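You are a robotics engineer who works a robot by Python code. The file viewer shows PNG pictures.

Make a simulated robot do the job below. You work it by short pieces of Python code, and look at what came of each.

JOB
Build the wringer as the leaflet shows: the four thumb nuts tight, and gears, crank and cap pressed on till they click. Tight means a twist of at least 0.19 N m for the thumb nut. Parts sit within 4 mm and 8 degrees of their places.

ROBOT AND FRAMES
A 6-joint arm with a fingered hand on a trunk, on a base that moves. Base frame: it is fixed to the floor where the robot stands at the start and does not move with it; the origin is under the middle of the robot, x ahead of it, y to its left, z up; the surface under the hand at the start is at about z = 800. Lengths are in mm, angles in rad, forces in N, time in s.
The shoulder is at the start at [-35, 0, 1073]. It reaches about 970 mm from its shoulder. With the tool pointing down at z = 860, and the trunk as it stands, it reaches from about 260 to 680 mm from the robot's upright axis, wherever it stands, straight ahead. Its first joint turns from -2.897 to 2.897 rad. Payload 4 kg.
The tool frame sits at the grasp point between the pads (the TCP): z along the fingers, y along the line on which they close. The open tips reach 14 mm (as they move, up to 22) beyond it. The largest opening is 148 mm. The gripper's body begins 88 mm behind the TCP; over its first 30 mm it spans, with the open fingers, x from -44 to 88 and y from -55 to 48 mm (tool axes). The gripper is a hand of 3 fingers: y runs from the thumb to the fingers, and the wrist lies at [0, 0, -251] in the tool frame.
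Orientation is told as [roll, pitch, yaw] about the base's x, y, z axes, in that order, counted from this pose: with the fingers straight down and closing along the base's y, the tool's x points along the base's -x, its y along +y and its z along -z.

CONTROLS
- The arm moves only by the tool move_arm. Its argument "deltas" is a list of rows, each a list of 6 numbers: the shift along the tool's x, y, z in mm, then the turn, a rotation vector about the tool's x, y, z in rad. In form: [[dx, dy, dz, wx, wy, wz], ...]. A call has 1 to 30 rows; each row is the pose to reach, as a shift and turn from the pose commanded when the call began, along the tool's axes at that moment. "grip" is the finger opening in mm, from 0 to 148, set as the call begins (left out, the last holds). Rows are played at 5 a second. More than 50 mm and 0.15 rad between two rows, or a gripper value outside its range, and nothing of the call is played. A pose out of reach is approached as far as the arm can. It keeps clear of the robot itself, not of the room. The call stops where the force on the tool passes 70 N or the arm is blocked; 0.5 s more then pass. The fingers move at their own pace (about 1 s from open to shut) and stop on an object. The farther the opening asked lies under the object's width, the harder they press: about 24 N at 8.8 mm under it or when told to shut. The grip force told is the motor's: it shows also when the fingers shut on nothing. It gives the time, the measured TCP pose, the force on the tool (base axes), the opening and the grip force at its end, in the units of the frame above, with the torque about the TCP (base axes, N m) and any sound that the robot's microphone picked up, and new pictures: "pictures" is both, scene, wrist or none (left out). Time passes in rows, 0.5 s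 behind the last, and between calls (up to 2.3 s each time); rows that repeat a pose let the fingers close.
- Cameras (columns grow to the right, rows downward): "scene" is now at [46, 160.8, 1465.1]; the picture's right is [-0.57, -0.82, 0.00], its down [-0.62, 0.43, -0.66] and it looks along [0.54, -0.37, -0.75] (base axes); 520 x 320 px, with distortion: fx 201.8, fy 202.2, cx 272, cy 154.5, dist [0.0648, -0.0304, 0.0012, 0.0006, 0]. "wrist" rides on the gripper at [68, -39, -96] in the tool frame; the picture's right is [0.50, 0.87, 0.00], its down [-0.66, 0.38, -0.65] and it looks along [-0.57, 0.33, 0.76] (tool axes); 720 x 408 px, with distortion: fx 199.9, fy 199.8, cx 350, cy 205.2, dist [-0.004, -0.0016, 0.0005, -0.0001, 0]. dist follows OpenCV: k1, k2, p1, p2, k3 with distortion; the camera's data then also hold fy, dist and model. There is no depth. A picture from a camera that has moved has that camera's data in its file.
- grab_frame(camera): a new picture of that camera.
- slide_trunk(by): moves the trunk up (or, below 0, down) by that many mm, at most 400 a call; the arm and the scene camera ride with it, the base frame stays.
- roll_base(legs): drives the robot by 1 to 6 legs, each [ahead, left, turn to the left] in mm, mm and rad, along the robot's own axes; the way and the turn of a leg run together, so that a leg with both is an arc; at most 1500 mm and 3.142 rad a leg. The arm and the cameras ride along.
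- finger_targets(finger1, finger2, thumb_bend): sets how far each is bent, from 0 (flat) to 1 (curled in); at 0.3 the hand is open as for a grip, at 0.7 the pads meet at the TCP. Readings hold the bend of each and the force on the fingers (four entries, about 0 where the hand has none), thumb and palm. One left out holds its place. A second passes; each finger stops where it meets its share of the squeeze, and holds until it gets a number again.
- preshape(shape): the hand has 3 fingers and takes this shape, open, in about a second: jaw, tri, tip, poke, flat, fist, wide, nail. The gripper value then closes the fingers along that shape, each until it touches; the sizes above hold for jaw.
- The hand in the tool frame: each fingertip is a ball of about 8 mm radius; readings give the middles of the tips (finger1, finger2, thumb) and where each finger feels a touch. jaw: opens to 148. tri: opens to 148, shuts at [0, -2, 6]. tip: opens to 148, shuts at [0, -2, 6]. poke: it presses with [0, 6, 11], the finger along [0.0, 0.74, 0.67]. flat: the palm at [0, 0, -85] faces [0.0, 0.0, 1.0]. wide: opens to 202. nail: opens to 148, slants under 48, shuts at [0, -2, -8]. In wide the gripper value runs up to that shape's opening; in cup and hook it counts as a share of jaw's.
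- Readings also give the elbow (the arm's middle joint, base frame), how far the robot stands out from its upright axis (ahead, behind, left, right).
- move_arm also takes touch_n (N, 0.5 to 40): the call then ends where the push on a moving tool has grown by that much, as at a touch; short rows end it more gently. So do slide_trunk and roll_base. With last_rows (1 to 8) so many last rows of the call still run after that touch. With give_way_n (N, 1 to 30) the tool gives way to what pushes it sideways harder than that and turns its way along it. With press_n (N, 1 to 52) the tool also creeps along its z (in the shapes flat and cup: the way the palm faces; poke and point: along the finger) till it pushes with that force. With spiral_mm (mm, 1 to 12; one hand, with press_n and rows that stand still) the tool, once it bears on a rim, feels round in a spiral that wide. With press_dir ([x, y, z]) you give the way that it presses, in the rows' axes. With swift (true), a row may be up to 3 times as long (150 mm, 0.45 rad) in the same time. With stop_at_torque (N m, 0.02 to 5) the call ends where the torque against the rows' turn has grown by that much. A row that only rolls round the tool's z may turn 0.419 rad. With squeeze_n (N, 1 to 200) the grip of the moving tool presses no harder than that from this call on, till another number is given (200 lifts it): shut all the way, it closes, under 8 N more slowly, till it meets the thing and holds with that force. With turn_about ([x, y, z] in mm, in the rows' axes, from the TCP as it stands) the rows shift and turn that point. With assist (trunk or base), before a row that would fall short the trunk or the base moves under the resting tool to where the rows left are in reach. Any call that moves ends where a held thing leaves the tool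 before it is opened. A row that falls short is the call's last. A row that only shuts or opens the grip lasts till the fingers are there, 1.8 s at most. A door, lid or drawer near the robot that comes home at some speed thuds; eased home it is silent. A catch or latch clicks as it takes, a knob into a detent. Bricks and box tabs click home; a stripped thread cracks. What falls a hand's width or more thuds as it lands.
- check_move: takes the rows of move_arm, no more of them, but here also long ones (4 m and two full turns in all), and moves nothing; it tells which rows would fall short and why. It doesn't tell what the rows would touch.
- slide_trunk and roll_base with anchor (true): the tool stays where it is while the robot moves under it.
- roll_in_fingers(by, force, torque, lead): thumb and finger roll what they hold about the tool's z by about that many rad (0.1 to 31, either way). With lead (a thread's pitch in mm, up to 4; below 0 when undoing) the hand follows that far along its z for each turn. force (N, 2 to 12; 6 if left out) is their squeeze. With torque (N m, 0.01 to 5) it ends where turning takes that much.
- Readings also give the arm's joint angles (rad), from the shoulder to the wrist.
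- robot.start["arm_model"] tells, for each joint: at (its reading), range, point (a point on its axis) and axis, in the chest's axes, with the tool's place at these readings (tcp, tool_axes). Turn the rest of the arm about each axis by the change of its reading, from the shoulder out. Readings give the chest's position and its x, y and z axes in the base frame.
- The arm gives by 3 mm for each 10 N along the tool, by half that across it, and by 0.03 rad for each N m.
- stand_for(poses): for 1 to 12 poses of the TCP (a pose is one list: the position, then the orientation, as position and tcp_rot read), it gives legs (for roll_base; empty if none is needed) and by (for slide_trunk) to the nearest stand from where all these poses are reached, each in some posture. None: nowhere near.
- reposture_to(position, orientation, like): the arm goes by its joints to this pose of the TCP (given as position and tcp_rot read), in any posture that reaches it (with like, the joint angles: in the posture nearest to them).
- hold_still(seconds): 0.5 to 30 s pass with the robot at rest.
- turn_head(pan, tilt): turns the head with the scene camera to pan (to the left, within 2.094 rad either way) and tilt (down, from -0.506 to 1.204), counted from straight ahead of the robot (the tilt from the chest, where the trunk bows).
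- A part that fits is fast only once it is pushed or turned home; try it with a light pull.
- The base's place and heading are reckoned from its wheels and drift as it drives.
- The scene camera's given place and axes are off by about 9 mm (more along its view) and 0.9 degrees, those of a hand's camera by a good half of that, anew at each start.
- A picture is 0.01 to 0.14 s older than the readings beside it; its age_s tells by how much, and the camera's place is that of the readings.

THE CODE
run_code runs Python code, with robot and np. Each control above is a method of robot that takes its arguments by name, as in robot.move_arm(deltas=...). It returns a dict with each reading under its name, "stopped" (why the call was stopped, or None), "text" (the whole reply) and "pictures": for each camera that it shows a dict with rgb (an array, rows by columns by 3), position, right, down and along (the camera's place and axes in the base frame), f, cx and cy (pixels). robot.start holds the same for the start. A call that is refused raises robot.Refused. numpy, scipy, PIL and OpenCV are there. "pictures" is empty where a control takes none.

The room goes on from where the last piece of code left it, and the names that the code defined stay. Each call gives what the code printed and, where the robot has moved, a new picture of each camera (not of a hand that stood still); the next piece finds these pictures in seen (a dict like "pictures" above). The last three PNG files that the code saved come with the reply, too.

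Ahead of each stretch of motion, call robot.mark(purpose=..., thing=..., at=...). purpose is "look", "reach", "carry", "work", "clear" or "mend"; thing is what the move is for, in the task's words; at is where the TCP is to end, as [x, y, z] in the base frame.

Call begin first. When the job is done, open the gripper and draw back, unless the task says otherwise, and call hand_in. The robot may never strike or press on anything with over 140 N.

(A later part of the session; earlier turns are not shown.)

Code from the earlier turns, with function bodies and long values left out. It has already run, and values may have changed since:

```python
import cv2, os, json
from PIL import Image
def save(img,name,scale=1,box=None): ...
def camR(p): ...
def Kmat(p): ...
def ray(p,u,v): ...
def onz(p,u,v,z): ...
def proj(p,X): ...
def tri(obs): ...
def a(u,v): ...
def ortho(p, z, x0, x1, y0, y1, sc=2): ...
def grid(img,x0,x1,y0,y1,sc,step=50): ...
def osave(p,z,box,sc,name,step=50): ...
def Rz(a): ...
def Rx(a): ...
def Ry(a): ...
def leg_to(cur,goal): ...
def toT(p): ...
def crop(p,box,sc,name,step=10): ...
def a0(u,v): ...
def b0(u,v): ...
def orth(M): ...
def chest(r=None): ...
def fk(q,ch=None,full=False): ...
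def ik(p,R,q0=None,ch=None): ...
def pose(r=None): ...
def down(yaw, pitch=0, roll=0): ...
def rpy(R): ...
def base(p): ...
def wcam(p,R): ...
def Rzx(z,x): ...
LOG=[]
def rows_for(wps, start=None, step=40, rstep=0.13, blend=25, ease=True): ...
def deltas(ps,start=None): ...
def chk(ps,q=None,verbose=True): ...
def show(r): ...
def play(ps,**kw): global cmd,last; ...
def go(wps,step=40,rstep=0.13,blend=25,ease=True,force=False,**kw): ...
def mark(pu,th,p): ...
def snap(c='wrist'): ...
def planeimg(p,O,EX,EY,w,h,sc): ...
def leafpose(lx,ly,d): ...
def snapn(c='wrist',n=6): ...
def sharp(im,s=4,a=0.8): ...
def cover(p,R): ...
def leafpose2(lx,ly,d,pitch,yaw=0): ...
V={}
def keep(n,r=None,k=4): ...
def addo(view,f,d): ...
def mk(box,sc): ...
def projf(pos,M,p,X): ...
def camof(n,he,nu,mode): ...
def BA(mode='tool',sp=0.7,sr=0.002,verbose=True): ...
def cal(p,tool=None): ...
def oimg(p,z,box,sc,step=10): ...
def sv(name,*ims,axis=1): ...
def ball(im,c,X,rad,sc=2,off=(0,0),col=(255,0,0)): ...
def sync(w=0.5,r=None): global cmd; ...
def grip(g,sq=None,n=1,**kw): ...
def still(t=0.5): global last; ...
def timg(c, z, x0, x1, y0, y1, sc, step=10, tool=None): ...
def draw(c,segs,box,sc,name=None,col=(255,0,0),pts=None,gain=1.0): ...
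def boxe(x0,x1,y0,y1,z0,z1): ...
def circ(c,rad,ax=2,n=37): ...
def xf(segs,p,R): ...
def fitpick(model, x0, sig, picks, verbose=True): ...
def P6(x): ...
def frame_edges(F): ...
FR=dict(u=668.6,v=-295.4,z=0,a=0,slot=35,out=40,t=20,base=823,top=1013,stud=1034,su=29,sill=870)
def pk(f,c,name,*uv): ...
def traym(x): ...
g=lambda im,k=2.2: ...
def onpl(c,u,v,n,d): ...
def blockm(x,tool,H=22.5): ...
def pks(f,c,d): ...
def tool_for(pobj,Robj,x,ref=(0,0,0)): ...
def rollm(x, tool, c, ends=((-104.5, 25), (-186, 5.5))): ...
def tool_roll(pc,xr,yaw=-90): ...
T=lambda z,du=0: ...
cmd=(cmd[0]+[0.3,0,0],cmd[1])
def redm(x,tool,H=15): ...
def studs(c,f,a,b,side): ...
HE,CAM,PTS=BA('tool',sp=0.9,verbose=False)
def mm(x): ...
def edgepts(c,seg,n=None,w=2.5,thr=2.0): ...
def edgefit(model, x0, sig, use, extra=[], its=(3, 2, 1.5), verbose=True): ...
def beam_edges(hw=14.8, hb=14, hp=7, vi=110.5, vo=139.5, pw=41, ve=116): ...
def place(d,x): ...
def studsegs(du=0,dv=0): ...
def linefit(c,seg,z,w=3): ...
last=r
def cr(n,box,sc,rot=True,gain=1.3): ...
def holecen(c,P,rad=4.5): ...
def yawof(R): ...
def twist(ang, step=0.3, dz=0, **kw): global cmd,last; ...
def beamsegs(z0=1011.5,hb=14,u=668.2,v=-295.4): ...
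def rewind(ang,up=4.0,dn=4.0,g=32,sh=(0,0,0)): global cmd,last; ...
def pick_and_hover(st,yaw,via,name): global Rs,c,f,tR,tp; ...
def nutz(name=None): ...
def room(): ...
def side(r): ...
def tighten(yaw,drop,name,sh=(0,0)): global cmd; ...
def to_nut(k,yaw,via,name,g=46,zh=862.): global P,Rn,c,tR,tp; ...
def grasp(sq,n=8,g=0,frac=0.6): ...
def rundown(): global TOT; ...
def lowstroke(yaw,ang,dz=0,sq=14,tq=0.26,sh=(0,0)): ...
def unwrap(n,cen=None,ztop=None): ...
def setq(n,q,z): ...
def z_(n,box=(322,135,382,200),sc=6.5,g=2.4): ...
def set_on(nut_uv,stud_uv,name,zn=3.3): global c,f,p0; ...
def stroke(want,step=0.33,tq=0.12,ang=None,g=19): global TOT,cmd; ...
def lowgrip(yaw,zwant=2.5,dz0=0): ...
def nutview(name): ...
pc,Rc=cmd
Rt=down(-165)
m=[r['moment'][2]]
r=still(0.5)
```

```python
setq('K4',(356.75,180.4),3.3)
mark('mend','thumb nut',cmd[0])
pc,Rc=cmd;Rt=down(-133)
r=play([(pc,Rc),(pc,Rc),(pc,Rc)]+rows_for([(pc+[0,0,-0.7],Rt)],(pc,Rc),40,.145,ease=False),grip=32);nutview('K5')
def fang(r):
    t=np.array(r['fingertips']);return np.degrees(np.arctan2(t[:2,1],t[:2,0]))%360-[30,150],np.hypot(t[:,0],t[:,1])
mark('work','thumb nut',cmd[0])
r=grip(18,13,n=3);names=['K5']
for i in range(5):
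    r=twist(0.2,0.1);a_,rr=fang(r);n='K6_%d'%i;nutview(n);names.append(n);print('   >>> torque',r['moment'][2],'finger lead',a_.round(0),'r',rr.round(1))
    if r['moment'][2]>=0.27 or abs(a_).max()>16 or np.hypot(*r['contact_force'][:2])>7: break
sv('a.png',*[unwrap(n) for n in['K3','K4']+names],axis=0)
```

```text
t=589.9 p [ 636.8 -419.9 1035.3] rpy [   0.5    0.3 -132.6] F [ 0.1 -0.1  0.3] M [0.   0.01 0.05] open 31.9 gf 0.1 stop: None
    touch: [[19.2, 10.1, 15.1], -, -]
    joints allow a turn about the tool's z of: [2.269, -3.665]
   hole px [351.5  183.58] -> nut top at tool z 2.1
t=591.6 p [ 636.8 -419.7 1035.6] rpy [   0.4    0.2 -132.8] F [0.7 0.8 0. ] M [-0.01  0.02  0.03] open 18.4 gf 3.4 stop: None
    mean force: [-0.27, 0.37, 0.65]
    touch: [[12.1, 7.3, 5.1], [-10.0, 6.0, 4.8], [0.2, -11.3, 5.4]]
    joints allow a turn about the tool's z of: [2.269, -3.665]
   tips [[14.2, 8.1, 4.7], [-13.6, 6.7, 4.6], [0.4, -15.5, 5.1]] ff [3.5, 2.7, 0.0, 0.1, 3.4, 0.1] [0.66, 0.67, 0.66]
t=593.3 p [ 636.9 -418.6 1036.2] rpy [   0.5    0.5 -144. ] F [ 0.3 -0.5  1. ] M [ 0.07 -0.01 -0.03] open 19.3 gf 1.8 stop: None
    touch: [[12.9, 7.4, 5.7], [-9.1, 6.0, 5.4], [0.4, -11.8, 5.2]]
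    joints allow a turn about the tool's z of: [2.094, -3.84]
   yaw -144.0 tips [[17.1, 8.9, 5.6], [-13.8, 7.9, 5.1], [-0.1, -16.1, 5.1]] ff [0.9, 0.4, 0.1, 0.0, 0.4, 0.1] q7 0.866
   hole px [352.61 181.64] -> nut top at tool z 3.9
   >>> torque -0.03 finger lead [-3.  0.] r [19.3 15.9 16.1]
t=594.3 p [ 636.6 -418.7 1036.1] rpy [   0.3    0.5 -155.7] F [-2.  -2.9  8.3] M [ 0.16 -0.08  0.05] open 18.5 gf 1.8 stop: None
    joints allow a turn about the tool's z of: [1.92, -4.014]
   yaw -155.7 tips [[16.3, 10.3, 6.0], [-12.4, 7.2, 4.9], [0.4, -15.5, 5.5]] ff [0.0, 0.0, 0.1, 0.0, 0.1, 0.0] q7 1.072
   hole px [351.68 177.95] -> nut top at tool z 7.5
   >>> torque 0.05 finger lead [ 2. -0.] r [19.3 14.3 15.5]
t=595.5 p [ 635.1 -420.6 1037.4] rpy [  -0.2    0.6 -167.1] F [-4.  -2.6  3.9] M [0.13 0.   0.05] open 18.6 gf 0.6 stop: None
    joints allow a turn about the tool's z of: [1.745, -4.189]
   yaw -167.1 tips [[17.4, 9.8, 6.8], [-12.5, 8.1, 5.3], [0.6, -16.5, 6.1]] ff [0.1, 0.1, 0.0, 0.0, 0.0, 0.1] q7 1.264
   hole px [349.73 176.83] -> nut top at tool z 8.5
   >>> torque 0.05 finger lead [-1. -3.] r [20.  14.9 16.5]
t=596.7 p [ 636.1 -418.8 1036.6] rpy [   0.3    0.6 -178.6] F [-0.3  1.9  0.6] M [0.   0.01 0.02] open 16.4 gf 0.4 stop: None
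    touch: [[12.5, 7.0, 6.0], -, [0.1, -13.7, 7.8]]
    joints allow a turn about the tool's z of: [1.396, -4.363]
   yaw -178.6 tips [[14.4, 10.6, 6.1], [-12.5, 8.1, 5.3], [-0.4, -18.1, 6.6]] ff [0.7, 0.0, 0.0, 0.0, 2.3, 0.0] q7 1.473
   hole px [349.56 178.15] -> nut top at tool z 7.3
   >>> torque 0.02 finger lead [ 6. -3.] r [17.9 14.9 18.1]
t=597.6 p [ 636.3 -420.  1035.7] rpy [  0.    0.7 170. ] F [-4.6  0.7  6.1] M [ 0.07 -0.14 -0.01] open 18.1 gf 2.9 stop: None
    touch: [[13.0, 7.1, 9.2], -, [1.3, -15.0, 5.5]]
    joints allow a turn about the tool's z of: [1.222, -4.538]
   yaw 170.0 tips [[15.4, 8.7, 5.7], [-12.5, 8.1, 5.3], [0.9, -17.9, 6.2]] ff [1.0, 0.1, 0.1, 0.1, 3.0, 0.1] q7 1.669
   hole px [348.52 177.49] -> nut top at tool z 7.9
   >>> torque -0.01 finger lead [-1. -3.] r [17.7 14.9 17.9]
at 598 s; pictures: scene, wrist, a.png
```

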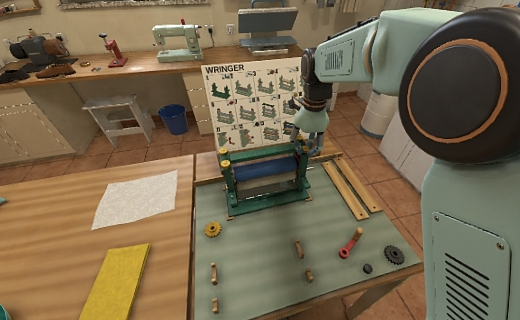

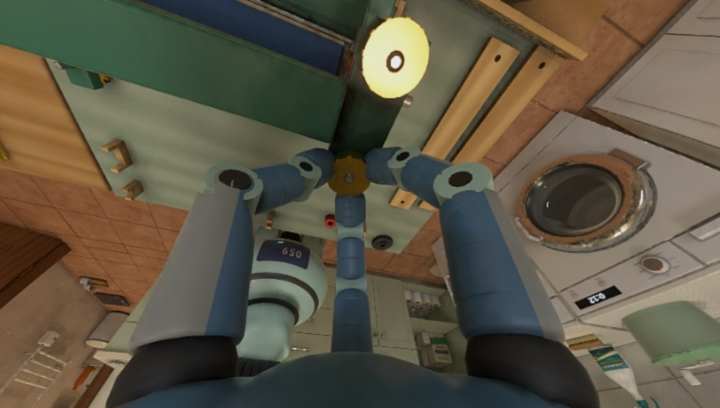

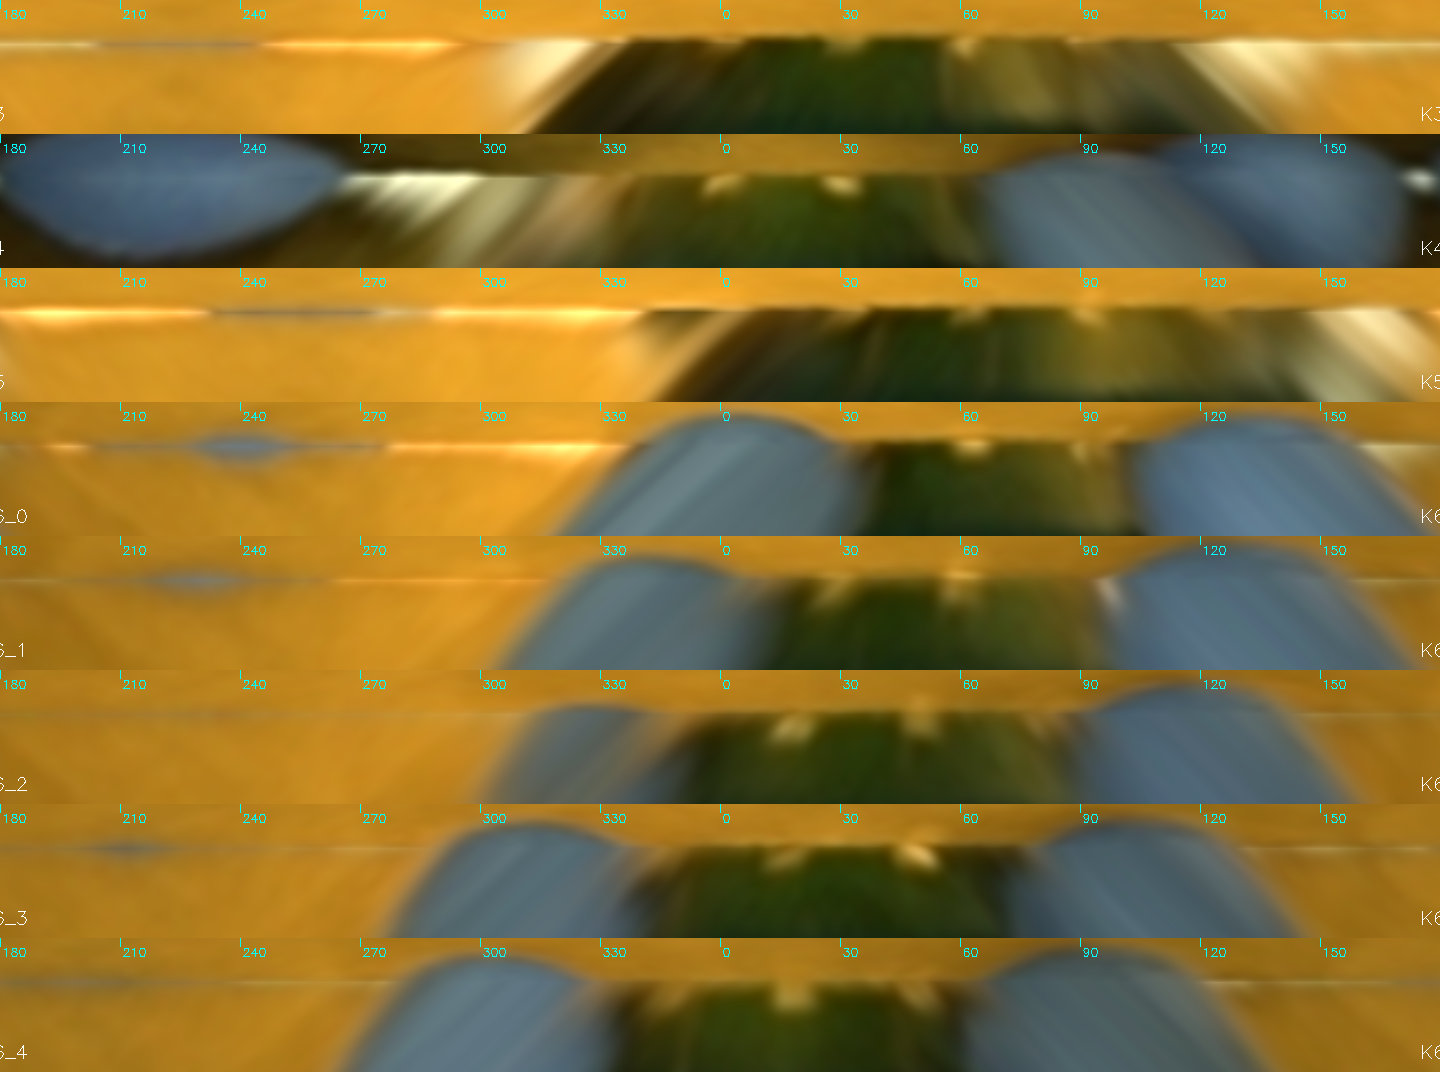

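```python
ns=['K5']+['K6_%d'%i for i in range(5)]
ims=[z_(n,(305,130,395,220),5.5,2.0) for n in ns]
sv('a.png',np.concatenate(ims[:3],1),np.concatenate(ims[3:],1),axis=0)
for r_ in LOG[-7:]: print(r_['text'].split('chest')[0].replace('\n',' | '),'\n')
s=snapn('scene',12);f=crop(s,(270,100,350,180),11,'b.png')
```

```text
time: 589.9 | position: [731.8, -215.4, 1035.3] | tcp_rot: [0.009, 0.006, -2.017] | contact_force: [0.1, -0.1, 0.3] | moment: [0.0, 0.01, 0.05] | opening: 31.9 | grip_force: 0.1 | shape: tip | bend: [0.62, 0.61, 0.62] | finger forces: [0.4, 0.0, 0.1, 0.0, 0.0, 0.1] | fingertips: [[20.5, 12.1, 4.5], [-20.0, 11.9, 6.1], [-0.1, -23.9, 5.8]] | touch: [[19.2, 10.1, 15.1], -, -] | joint angles: [0.068, 0.332, 0.0, 1.463, 0.012, 1.168, 0.667] | elbow: [402.2, -287.7, 1385.7] | joints allow a turn about the tool's z of: [2.269, -3.665] | trunk travel left (down, up): [-225.0, 92.0] | robot x, y, heading: [230.5, -332.2, 0.293] | stands out: [578.0, 302.0, 352.0, 260.0] |  

time: 591.6 | position: [731.7, -215.2, 1035.6] | tcp_rot: [0.007, 0.004, -2.021] | contact_force: [0.4, 1.0, 0.0] | mean force: [-0.27, 0.37, 0.65] | moment: [-0.02, 0.02, 0.03] | opening: 18.4 | grip_force: 3.4 | shape: tip | bend: [0.66, 0.67, 0.66] | finger forces: [3.5, 2.7, 0.0, 0.1, 3.4, 0.1] | fingertips: [[14.2, 8.1, 4.7], [-13.6, 6.7, 4.6], [0.4, -15.5, 5.1]] | touch: [[12.1, 7.3, 5.1], [-10.0, 6.0, 4.8], [0.2, -11.3, 5.4]] | joint angles: [0.068, 0.332, 0.0, 1.463, 0.012, 1.169, 0.668] | elbow: [402.2, -287.7, 1385.7] | joints allow a turn about the tool's z of: [2.269, -3.665] | trunk travel left (down, up): [-225.0, 92.0] | robot x, y, heading: [230.5, -332.2, 0.293] | stands out: [573.0, 302.0, 352.0, 260.0] |  

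time: 593.3 | position: [731.5, -214.1, 1036.2] | tcp_rot: [0.008, 0.008, -2.216] | contact_force: [0.4, -0.4, 1.0] | moment: [0.07, 0.01, -0.03] | opening: 19.3 | grip_force: 1.8 | shape: tip | bend: [0.64, 0.66, 0.65] | finger forces: [0.9, 0.4, 0.1, 0.0, 0.4, 0.1] | fingertips: [[17.1, 8.9, 5.6], [-13.8, 7.9, 5.1], [-0.1, -16.1, 5.1]] | touch: [[12.9, 7.4, 5.7], [-9.1, 6.0, 5.4], [0.4, -11.8, 5.2]] | joint angles: [0.068, 0.33, 0.0, 1.464, 0.012, 1.168, 0.866] | elbow: [402.2, -287.7, 1385.7] | joints allow a turn about the tool's z of: [2.094, -3.84] | trunk travel left (down, up): [-225.0, 92.0] | robot x, y, heading: [230.5, -332.2, 0.293] | stands out: [573.0, 303.0, 352.0, 260.0] |  

time: 594.3 | position: [731.2, -214.3, 1036.1] | tcp_rot: [0.006, 0.009, -2.42] | contact_force: [-1.1, -3.4, 8.3] | moment: [0.18, -0.03, 0.05] | opening: 18.5 | grip_force: 1.8 | shape: tip | bend: [0.64, 0.67, 0.66] | finger forces: [0.0, 0.0, 0.1, 0.0, 0.1, 0.0] | fingertips: [[16.3, 10.3, 6.0], [-12.4, 7.2, 4.9], [0.4, -15.5, 5.5]] | joint angles: [0.068, 0.33, 0.0, 1.464, 0.01, 1.169, 1.072] | elbow: [402.2, -287.7, 1385.7] | joints allow a turn about the tool's z of: [1.92, -4.014] | trunk travel left (down, up): [-225.0, 92.0] | robot x, y, heading: [230.5, -332.2, 0.293] | stands out: [581.0, 303.0, 352.0, 260.0] |  

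time: 595.5 | position: [730.3, -216.5, 1037.4] | tcp_rot: [-0.004, 0.01, -2.619] | contact_force: [-3.1, -3.7, 3.9] | moment: [0.12, 0.04, 0.05] | opening: 18.6 | grip_force: 0.6 | shape: tip | bend: [0.63, 0.66, 0.66] | finger forces: [0.1, 0.1, 0.0, 0.0, 0.0, 0.1] | fingertips: [[17.4, 9.8, 6.8], [-12.5, 8.1, 5.3], [0.6, -16.5, 6.1]] | joint angles: [0.072, 0.332, 0.0, 1.463, 0.019, 1.171, 1.264] | elbow: [402.2, -287.7, 1385.7] | joints allow a turn about the tool's z of: [1.745, -4.189] | trunk travel left (down, up): [-225.0, 92.0] | robot x, y, heading: [230.5, -332.2, 0.293] | stands out: [595.0, 303.0, 352.0, 260.0] |  

time: 596.7 | position: [730.7, -214.5, 1036.6] | tcp_rot: [0.005, 0.011, -2.82] | contact_force: [-0.8, 1.7, 0.6] | moment: [0.0, 0.01, 0.02] | opening: 16.4 | grip_force: 0.4 | shape: tip | bend: [0.65, 0.67, 0.66] | finger forces: [0.7, 0.0, 0.0, 0.0, 2.3, 0.0] | fingertips: [[14.4, 10.6, 6.1], [-12.5, 8.1, 5.3], [-0.4, -18.1, 6.6]] | touch: [[12.5, 7.0, 6.0], -, [0.1, -13.7, 7.8]] | joint angles: [0.065, 0.33, 0.0, 1.464, 0.007, 1.166, 1.473] | elbow: [404.0, -290.0, 1382.1] | joints allow a turn about the tool's z of: [1.396, -4.363] | trunk travel left (down, up): [-225.0, 92.0] | robot x, y, heading: [230.5, -332.1, 0.293] | stands out: [605.0, 303.0, 353.0, 260.0] |  

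time: 597.6 | position: [731.3, -215.6, 1035.7] | tcp_rot: [0.0, 0.012, -3.019] | contact_force: [-4.6, -0.7, 6.1] | moment: [0.11, -0.11, -0.01] | opening: 18.1 | grip_force: 2.9 | shape: tip | bend: [0.65, 0.66, 0.65] | finger forces: [1.0, 0.1, 0.1, 0.1, 3.0, 0.1] | fingertips: [[15.4, 8.7, 5.7], [-12.5, 8.1, 5.3], [0.9, -17.9, 6.2]] | touch: [[13.0, 7.1, 9.2], -, [1.3, -15.0, 5.5]] | joint angles: [0.068, 0.33, 0.0, 1.464, 0.012, 1.168, 1.669] | elbow: [402.3, -288.0, 1383.3] | joints allow a turn about the tool's z of: [1.222, -4.538] | trunk travel left (down, up): [-225.0, 92.0] | robot x, y, heading: [230.5, -332.2, 0.293] | stands out: [612.0, 303.0, 352.0, 260.0] |
at 598 s; pictures: a.png, b.png
```

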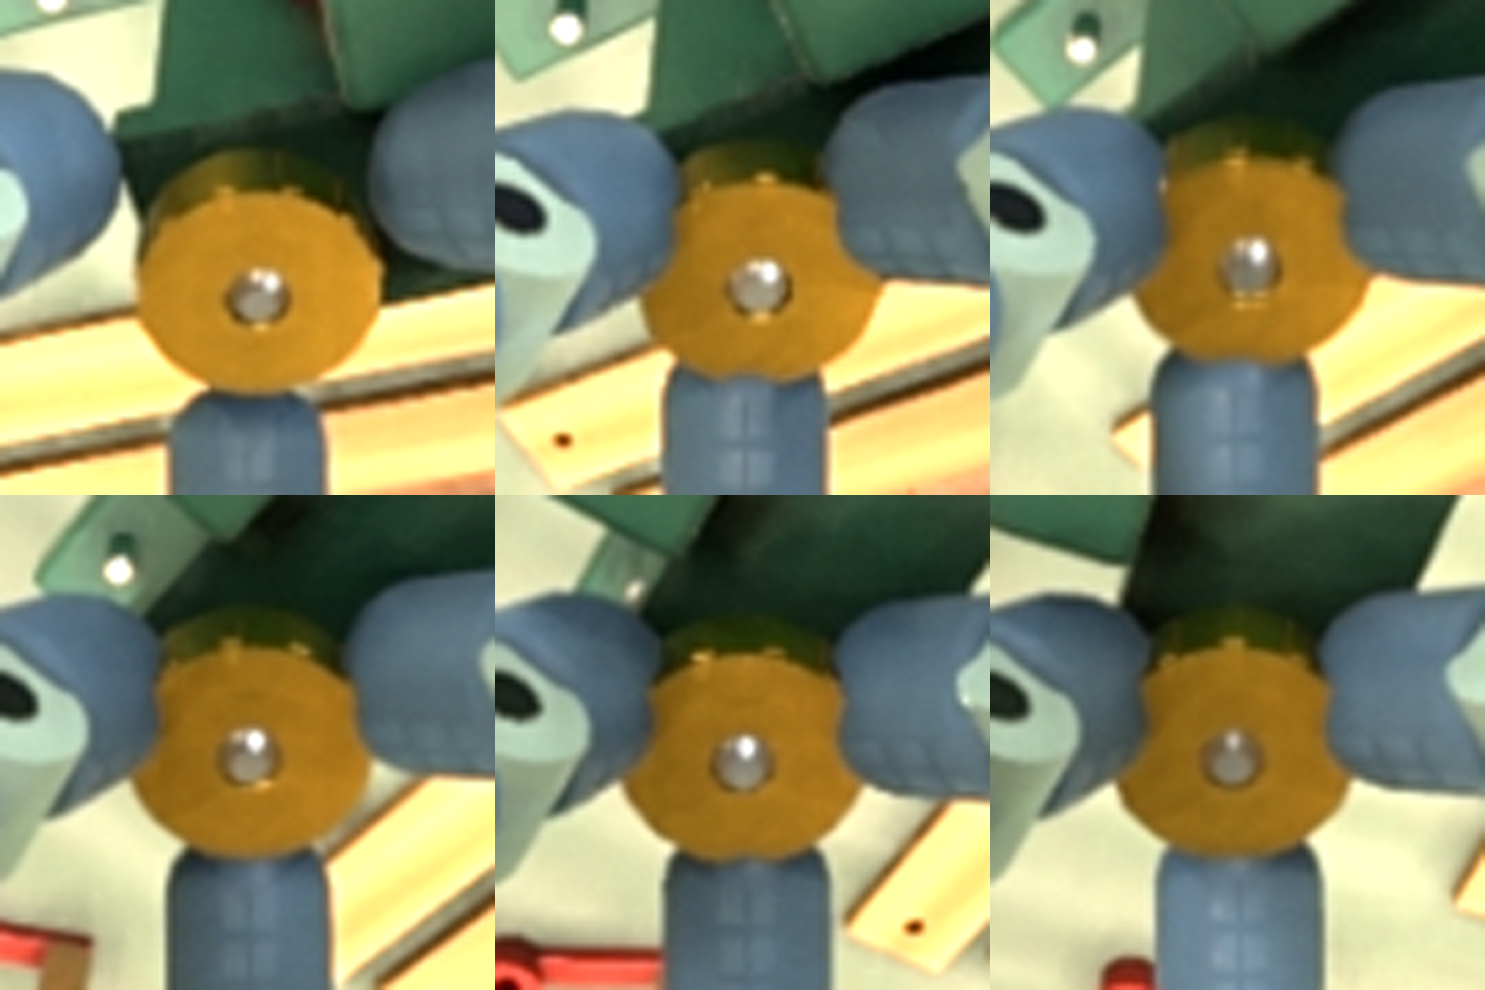

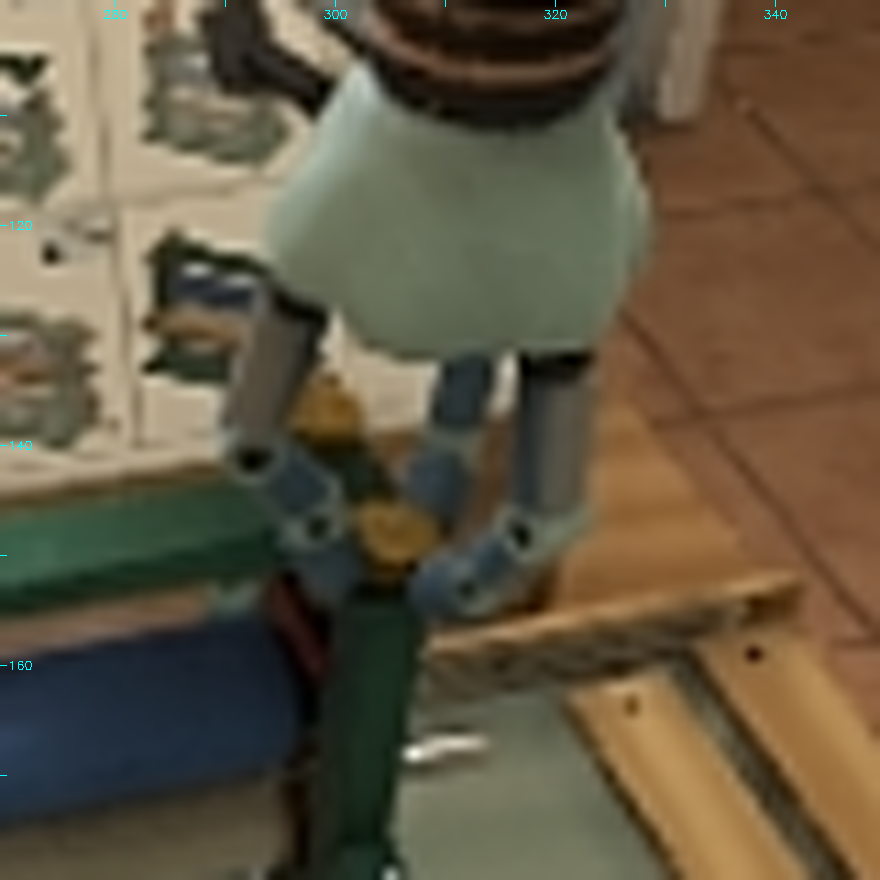

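```python
s=CAM['S3']|{'rgb':snapn('scene',16)['rgb']}
s0=CAM['S3']|{'rgb':V['S3']['rgb']}
box=(210,130,335,230)
segs=list(frame_edges(FR))+boxe(600,737,-443.6,-147.4,823,823)
sv('a.png',draw(s0,segs,box,6,None,gain=1.6),draw(s,segs,box,6,None,gain=1.6))
c=cal(keep('K7'))
draw(c,segs+beamsegs(hb=17),(0,0,720,300),2.1,'b.png',gain=1.5,col=(255,255,0));
fr=[snap('wrist') for i in range(6)];print([round(float(np.abs(a_['rgb'].astype(float)-fr[0]['rgb']).mean()),2) for a_ in fr],[a_.get('age_s') for a_ in fr])
```

```text
K7 cam in tool [ 68.2 -39.4 -95.7] tips [[15.4, 8.7, 5.7], [-12.5, 8.1, 5.3], [0.9, -17.9, 6.2]] [0.65, 0.66, 0.65]
[0.0, 5.08, 13.16, 1.83, 0.83, 3.25] [0.044, 0.044, 0.044, 0.044, 0.044, 0.044]
at 598 s; pictures: a.png, b.png
```

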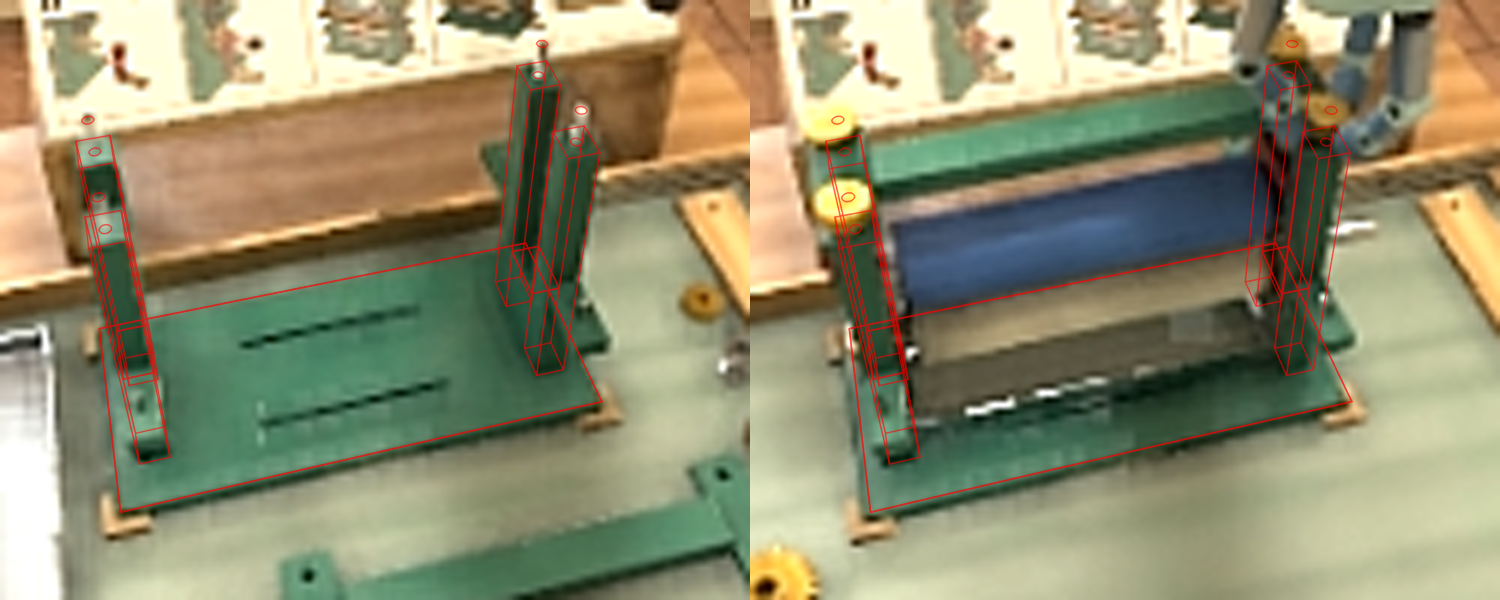

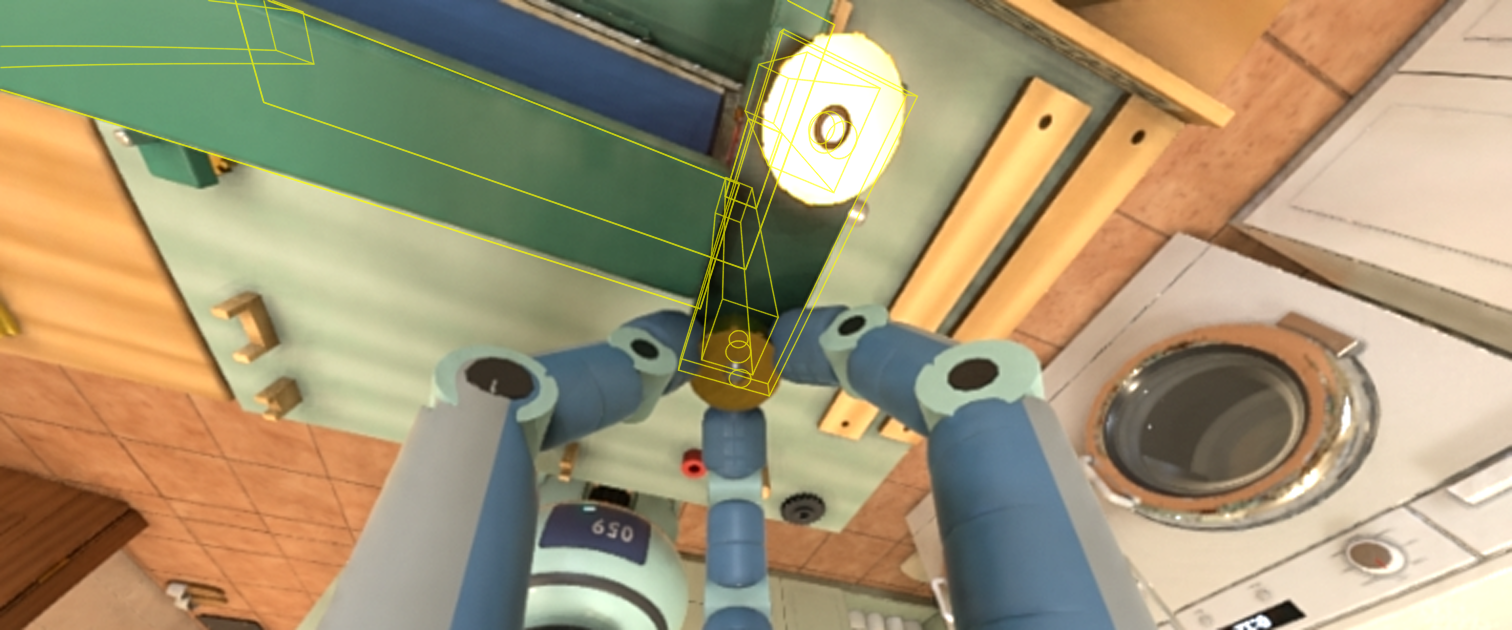

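```python
mark('mend','thumb nut',cmd[0]+[0,0,10])
pc,Rc=cmd
r=play([(pc,Rc),(pc+[0,0,4],Rc),(pc+[0,0,12],Rc)],grip=40)
W=[];S_=[]
for i in range(3):
    if i: r=still(0.5)
    W.append(snapn('wrist',5));S_.append(snapn('scene',10))
def flow(a_,b_,box):
    A=a_['rgb'][box[1]:box[3],box[0]:box[2]].astype(np.float32).mean(2);B=b_['rgb'][box[1]:box[3],box[0]:box[2]].astype(np.float32).mean(2)
    M=np.eye(2,3,dtype=np.float32);cc,M=cv2.findTransformECC(A,B,M,cv2.MOTION_TRANSLATION,(3,100,1e-6),None,1);return M[:,2].round(2)
for i in(1,2): print('wrist nut',flow(W[0],W[i],(335,150,365,180)),'boards',flow(W[0],W[i],(440,30,560,150)),'scene top-left',flow(S_[0],S_[i],(214,145,236,180)),'base',flow(S_[0],S_[i],(232,200,300,220)))
s=CAM['S3']|{'rgb':S_[-1]['rgb']}
sv('a.png',draw(s0,segs,box,6,None,gain=1.6),draw(s,segs,box,6,None,gain=1.6))
```

```text
t=600.7 p [ 637.7 -419.2 1047.1] rpy [  0.1   0.4 170.1] F [-0.4 -0.2 -0.5] M [-0.02 -0.02 -0.03] open 39.6 gf 0.1 stop: None
    joints allow a turn about the tool's z of: [1.222, -4.538]
t=601.2 p [ 637.7 -419.2 1047. ] rpy [ -0.1   0.5 170.1] F [-1.1  0.   0.3] M [-0.01  0.03  0.01] open 39.6 gf 0.1 stop: None
    mean force: [-0.33, 0.2, -0.2]
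   tips [[25.4, 14.3, 6.0], [-23.7, 14.6, 5.7], [-0.3, -27.5, 6.2]] ff [0.1, 0.0, 0.0, 0.0, 0.0, 0.0] [0.59, 0.59, 0.59]
t=601.7 p [ 637.7 -419.2 1047. ] rpy [ -0.1   0.5 170.1] F [0.4 0.4 0.3] M [-0.03 -0.   -0.02] open 39.6 gf 0.1 stop: None
    mean force: [0.08, -0.12, -0.04]
   tips [[25.4, 14.3, 6.0], [-23.7, 14.6, 5.7], [-0.3, -27.5, 6.2]] ff [0.0, 0.1, 0.0, 0.0, 0.1, 0.0] [0.59, 0.59, 0.59]
wrist nut [0.04 0.17] boards [-0.06  0.06] scene top-left [-0.02  0.01] base [ 0.09 -0.02]
wrist nut [-0.    0.11] boards [-0.06  0.08] scene top-left [0.01 0.01] base [ 0.08 -0.02]
at 602 s; pictures: scene, wrist, a.png
```

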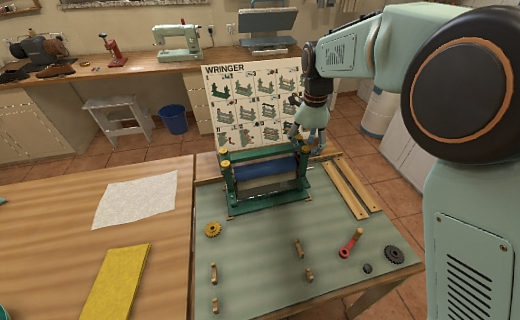

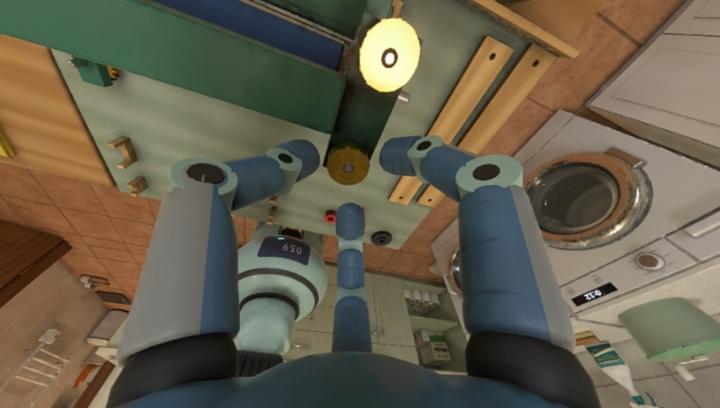

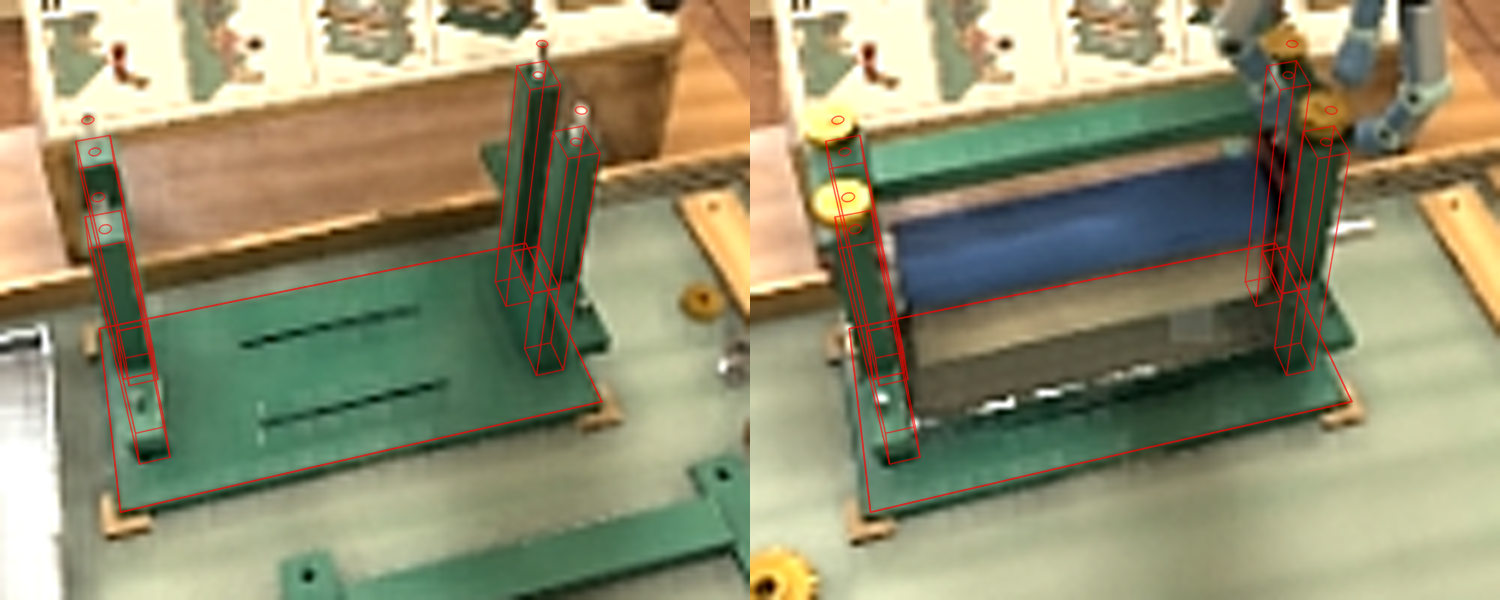

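```python
sn=snapn('scene',24);so=V['S3']
print(sn['position'],so['position'])
for nm,b_ in dict(leaflet=(215,70,290,130),sewing=(150,20,210,62),stool=(85,95,150,145),paper=(92,168,182,230),sponge=(80,240,155,315),cradleL=(205,258,225,315),cradleR=(292,238,320,285),gearY=(203,219,224,240),crank=(338,226,368,262),gearB=(384,245,408,268),boardNear=(345,205,385,222),boardFar=(322,158,345,175),sink=(400,70,500,130),guideL=(225,214,237,222),guideR=(305,197,315,203),washer=(455,170,515,230)).items():
    try: print(nm,flow(so,sn,b_))
    except Exception as e: print(nm,'x')
c=cal(keep('K8'));tp,tR=c['tool']
for nm,Pp,rad in [('nut4',(636,-420,1035),4),('nut3',(695,-420,1035),6)]:
    print(nm,proj(c,Pp).round(1))
sv('a.png',cv2.resize(so['rgb'][120:290,190:420],None,fx=3.3,fy=3.3,interpolation=cv2.INTER_CUBIC),cv2.resize(sn['rgb'][120:290,190:420],None,fx=3.3,fy=3.3,interpolation=cv2.INTER_CUBIC))
pts=[(487.9,-587.3,820.5),(738.3,-587.1,820.5),(500.7,-648,820.5),(750.1,-648.4,820.5),(389.9,-462.6,828),(350.7,-607.5,824.3),(695.3,-420,1036),(636.3,-420,1036),(602.6,-170.5,923)]
draw(c,[circ(p_,4) for p_ in pts],(40,20,600,270),2.7,'b.png',gain=1.3,col=(255,0,255));
```

```text
[ 188.434 -195.641 1474.1  ] [ 188.242 -195.583 1474.1  ]
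leaflet [-0.02 -0.02]
sewing [-0.06 -0.02]
stool [-0.02 -0.02]
paper [-0.03  0.01]
sponge [-0.03  0.01]
cradleL x
cradleR x
gearY x
crank [-0.77 -1.09]
gearB [-0.91 -1.88]
boardNear [-1.25 -1.17]
boardFar [-1.56 -0.57]
sink [-46.49   3.58]
guideL x
guideR [-0.36 -0.39]
washer x
K8 cam in tool [ 67.6 -37.4 -95.1] tips [[25.4, 14.3, 6.0], [-23.7, 14.6, 5.7], [-0.3, -27.5, 6.2]] [0.59, 0.59, 0.59]
nut4 [[349.6 177.2]]
nut3 [[392.4  73.9]]
at 602 s; pictures: a.png, b.png
```

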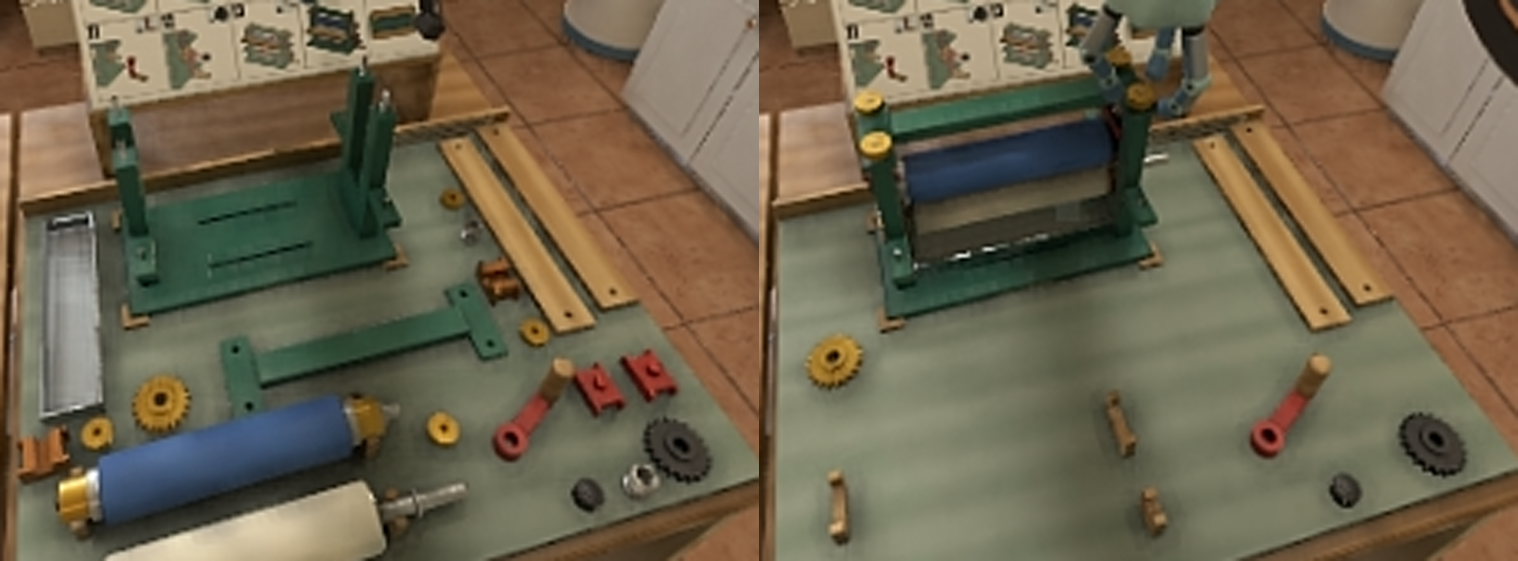

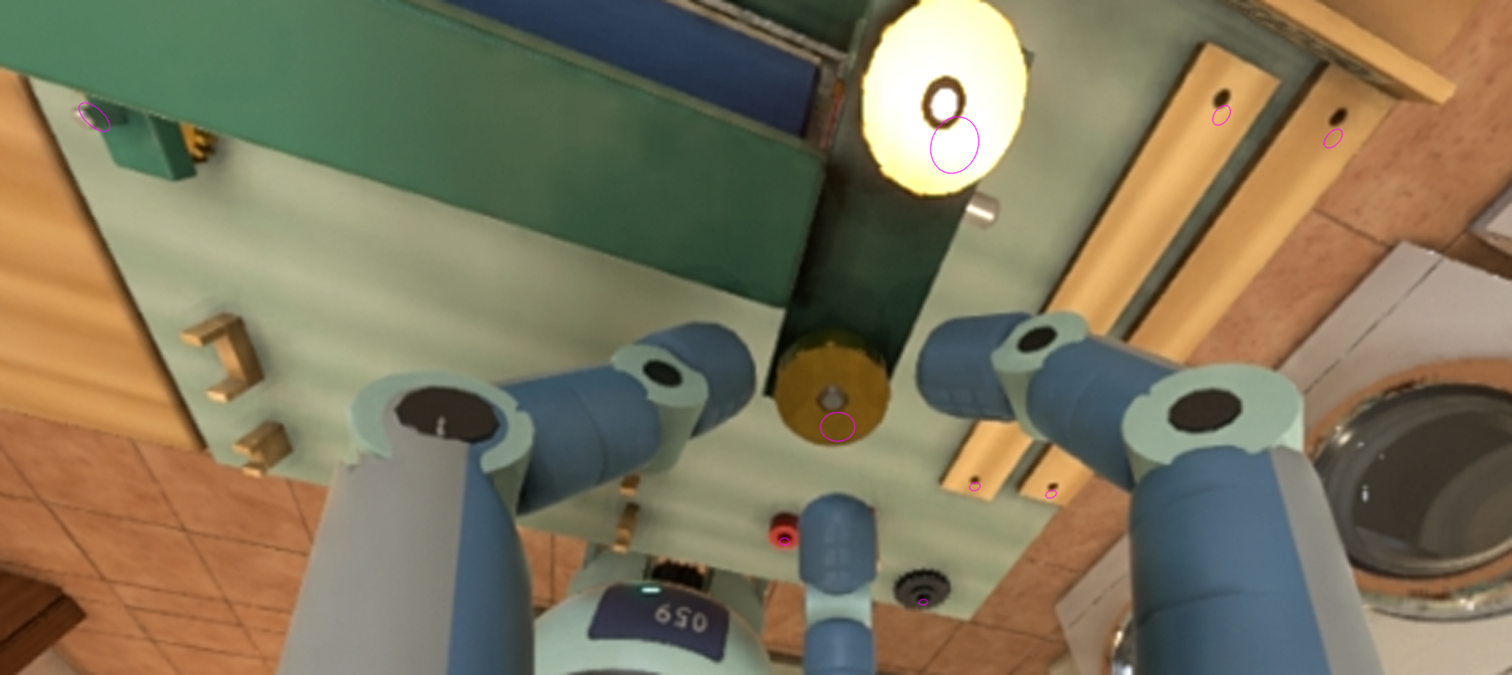

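```python
import inspect
s=robot.grab_frame(camera='scene')['pictures']['scene'];w=robot.grab_frame(camera='wrist')['pictures']['wrist']
Image.fromarray(cv2.resize(s['rgb'],None,fx=3,fy=3,interpolation=cv2.INTER_CUBIC)).save('s.png')
Image.fromarray(cv2.resize(w['rgb'],None,fx=2,fy=2,interpolation=cv2.INTER_CUBIC)).save('w.png')
Image.fromarray(cv2.resize(V['S3']['rgb'],None,fx=3,fy=3,interpolation=cv2.INTER_CUBIC)).save('s3.png')
print(list(V.keys()))
```

```text
['W0', 'W2', 'L1', 'L2', 'L3', 'A1', 'A2', 'S3', 'A3', 'A4', 'A5', 'A6', 'A7', 'A8', 'A9', 'A10', 'A11', 'A12', 'A13', 'B1', 'B2', 'B3', 'B4', 'B5', 'B6', 'B7', 'B8', 'B9', 'B10', 'C1', 'C2', 'C3', 'C4', 'C5', 'C6', 'D1', 'D2', 'D3', 'E1', 'E2', 'E3', 'E4', 'E5', 'E6', 'E7', 'E8', 'E9', 'E10', 'E11', 'F1', 'F2', 'F3', 'F4', 'F5', 'F6', 'F7', 'F8', 'F9', 'F10', 'F11', 'G1', 'G2', 'G3', 'G4', 'G5', 'G6', 'H1', 'H2', 'H3', 'H4', 'H5', 'H6', 'H7', 'H8', 'H9', 'H10', 'H11', 'H12', 'H13', 'H14', 'N1', 'N2', 'N3', 'N4', 'N5', 'N6', 'N7', 'N8', 'N9', 'N10', 'N11', 'N12', 'N13', 'N14', 'N15', 'N16', 'N20', 'N21', 'N22', 'N23', 'N24', 'Nx', 'N25', 'N26', 'N26b', 'N30', 'N31', 'N32', 'N36', 'N36b', 'N37', 'N38', 'N39', 'Ny', 'Nz', 'K1', 'N40', 'N41', 'N42', 'N43', 'K2', 'K3', 'K4', 'K5', 'K6_0', 'K6_1', 'K6_2', 'K6_3', 'K6_4', 'K7', 'K8']
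at 602 s; pictures: s.png, w.png, s3.png
```

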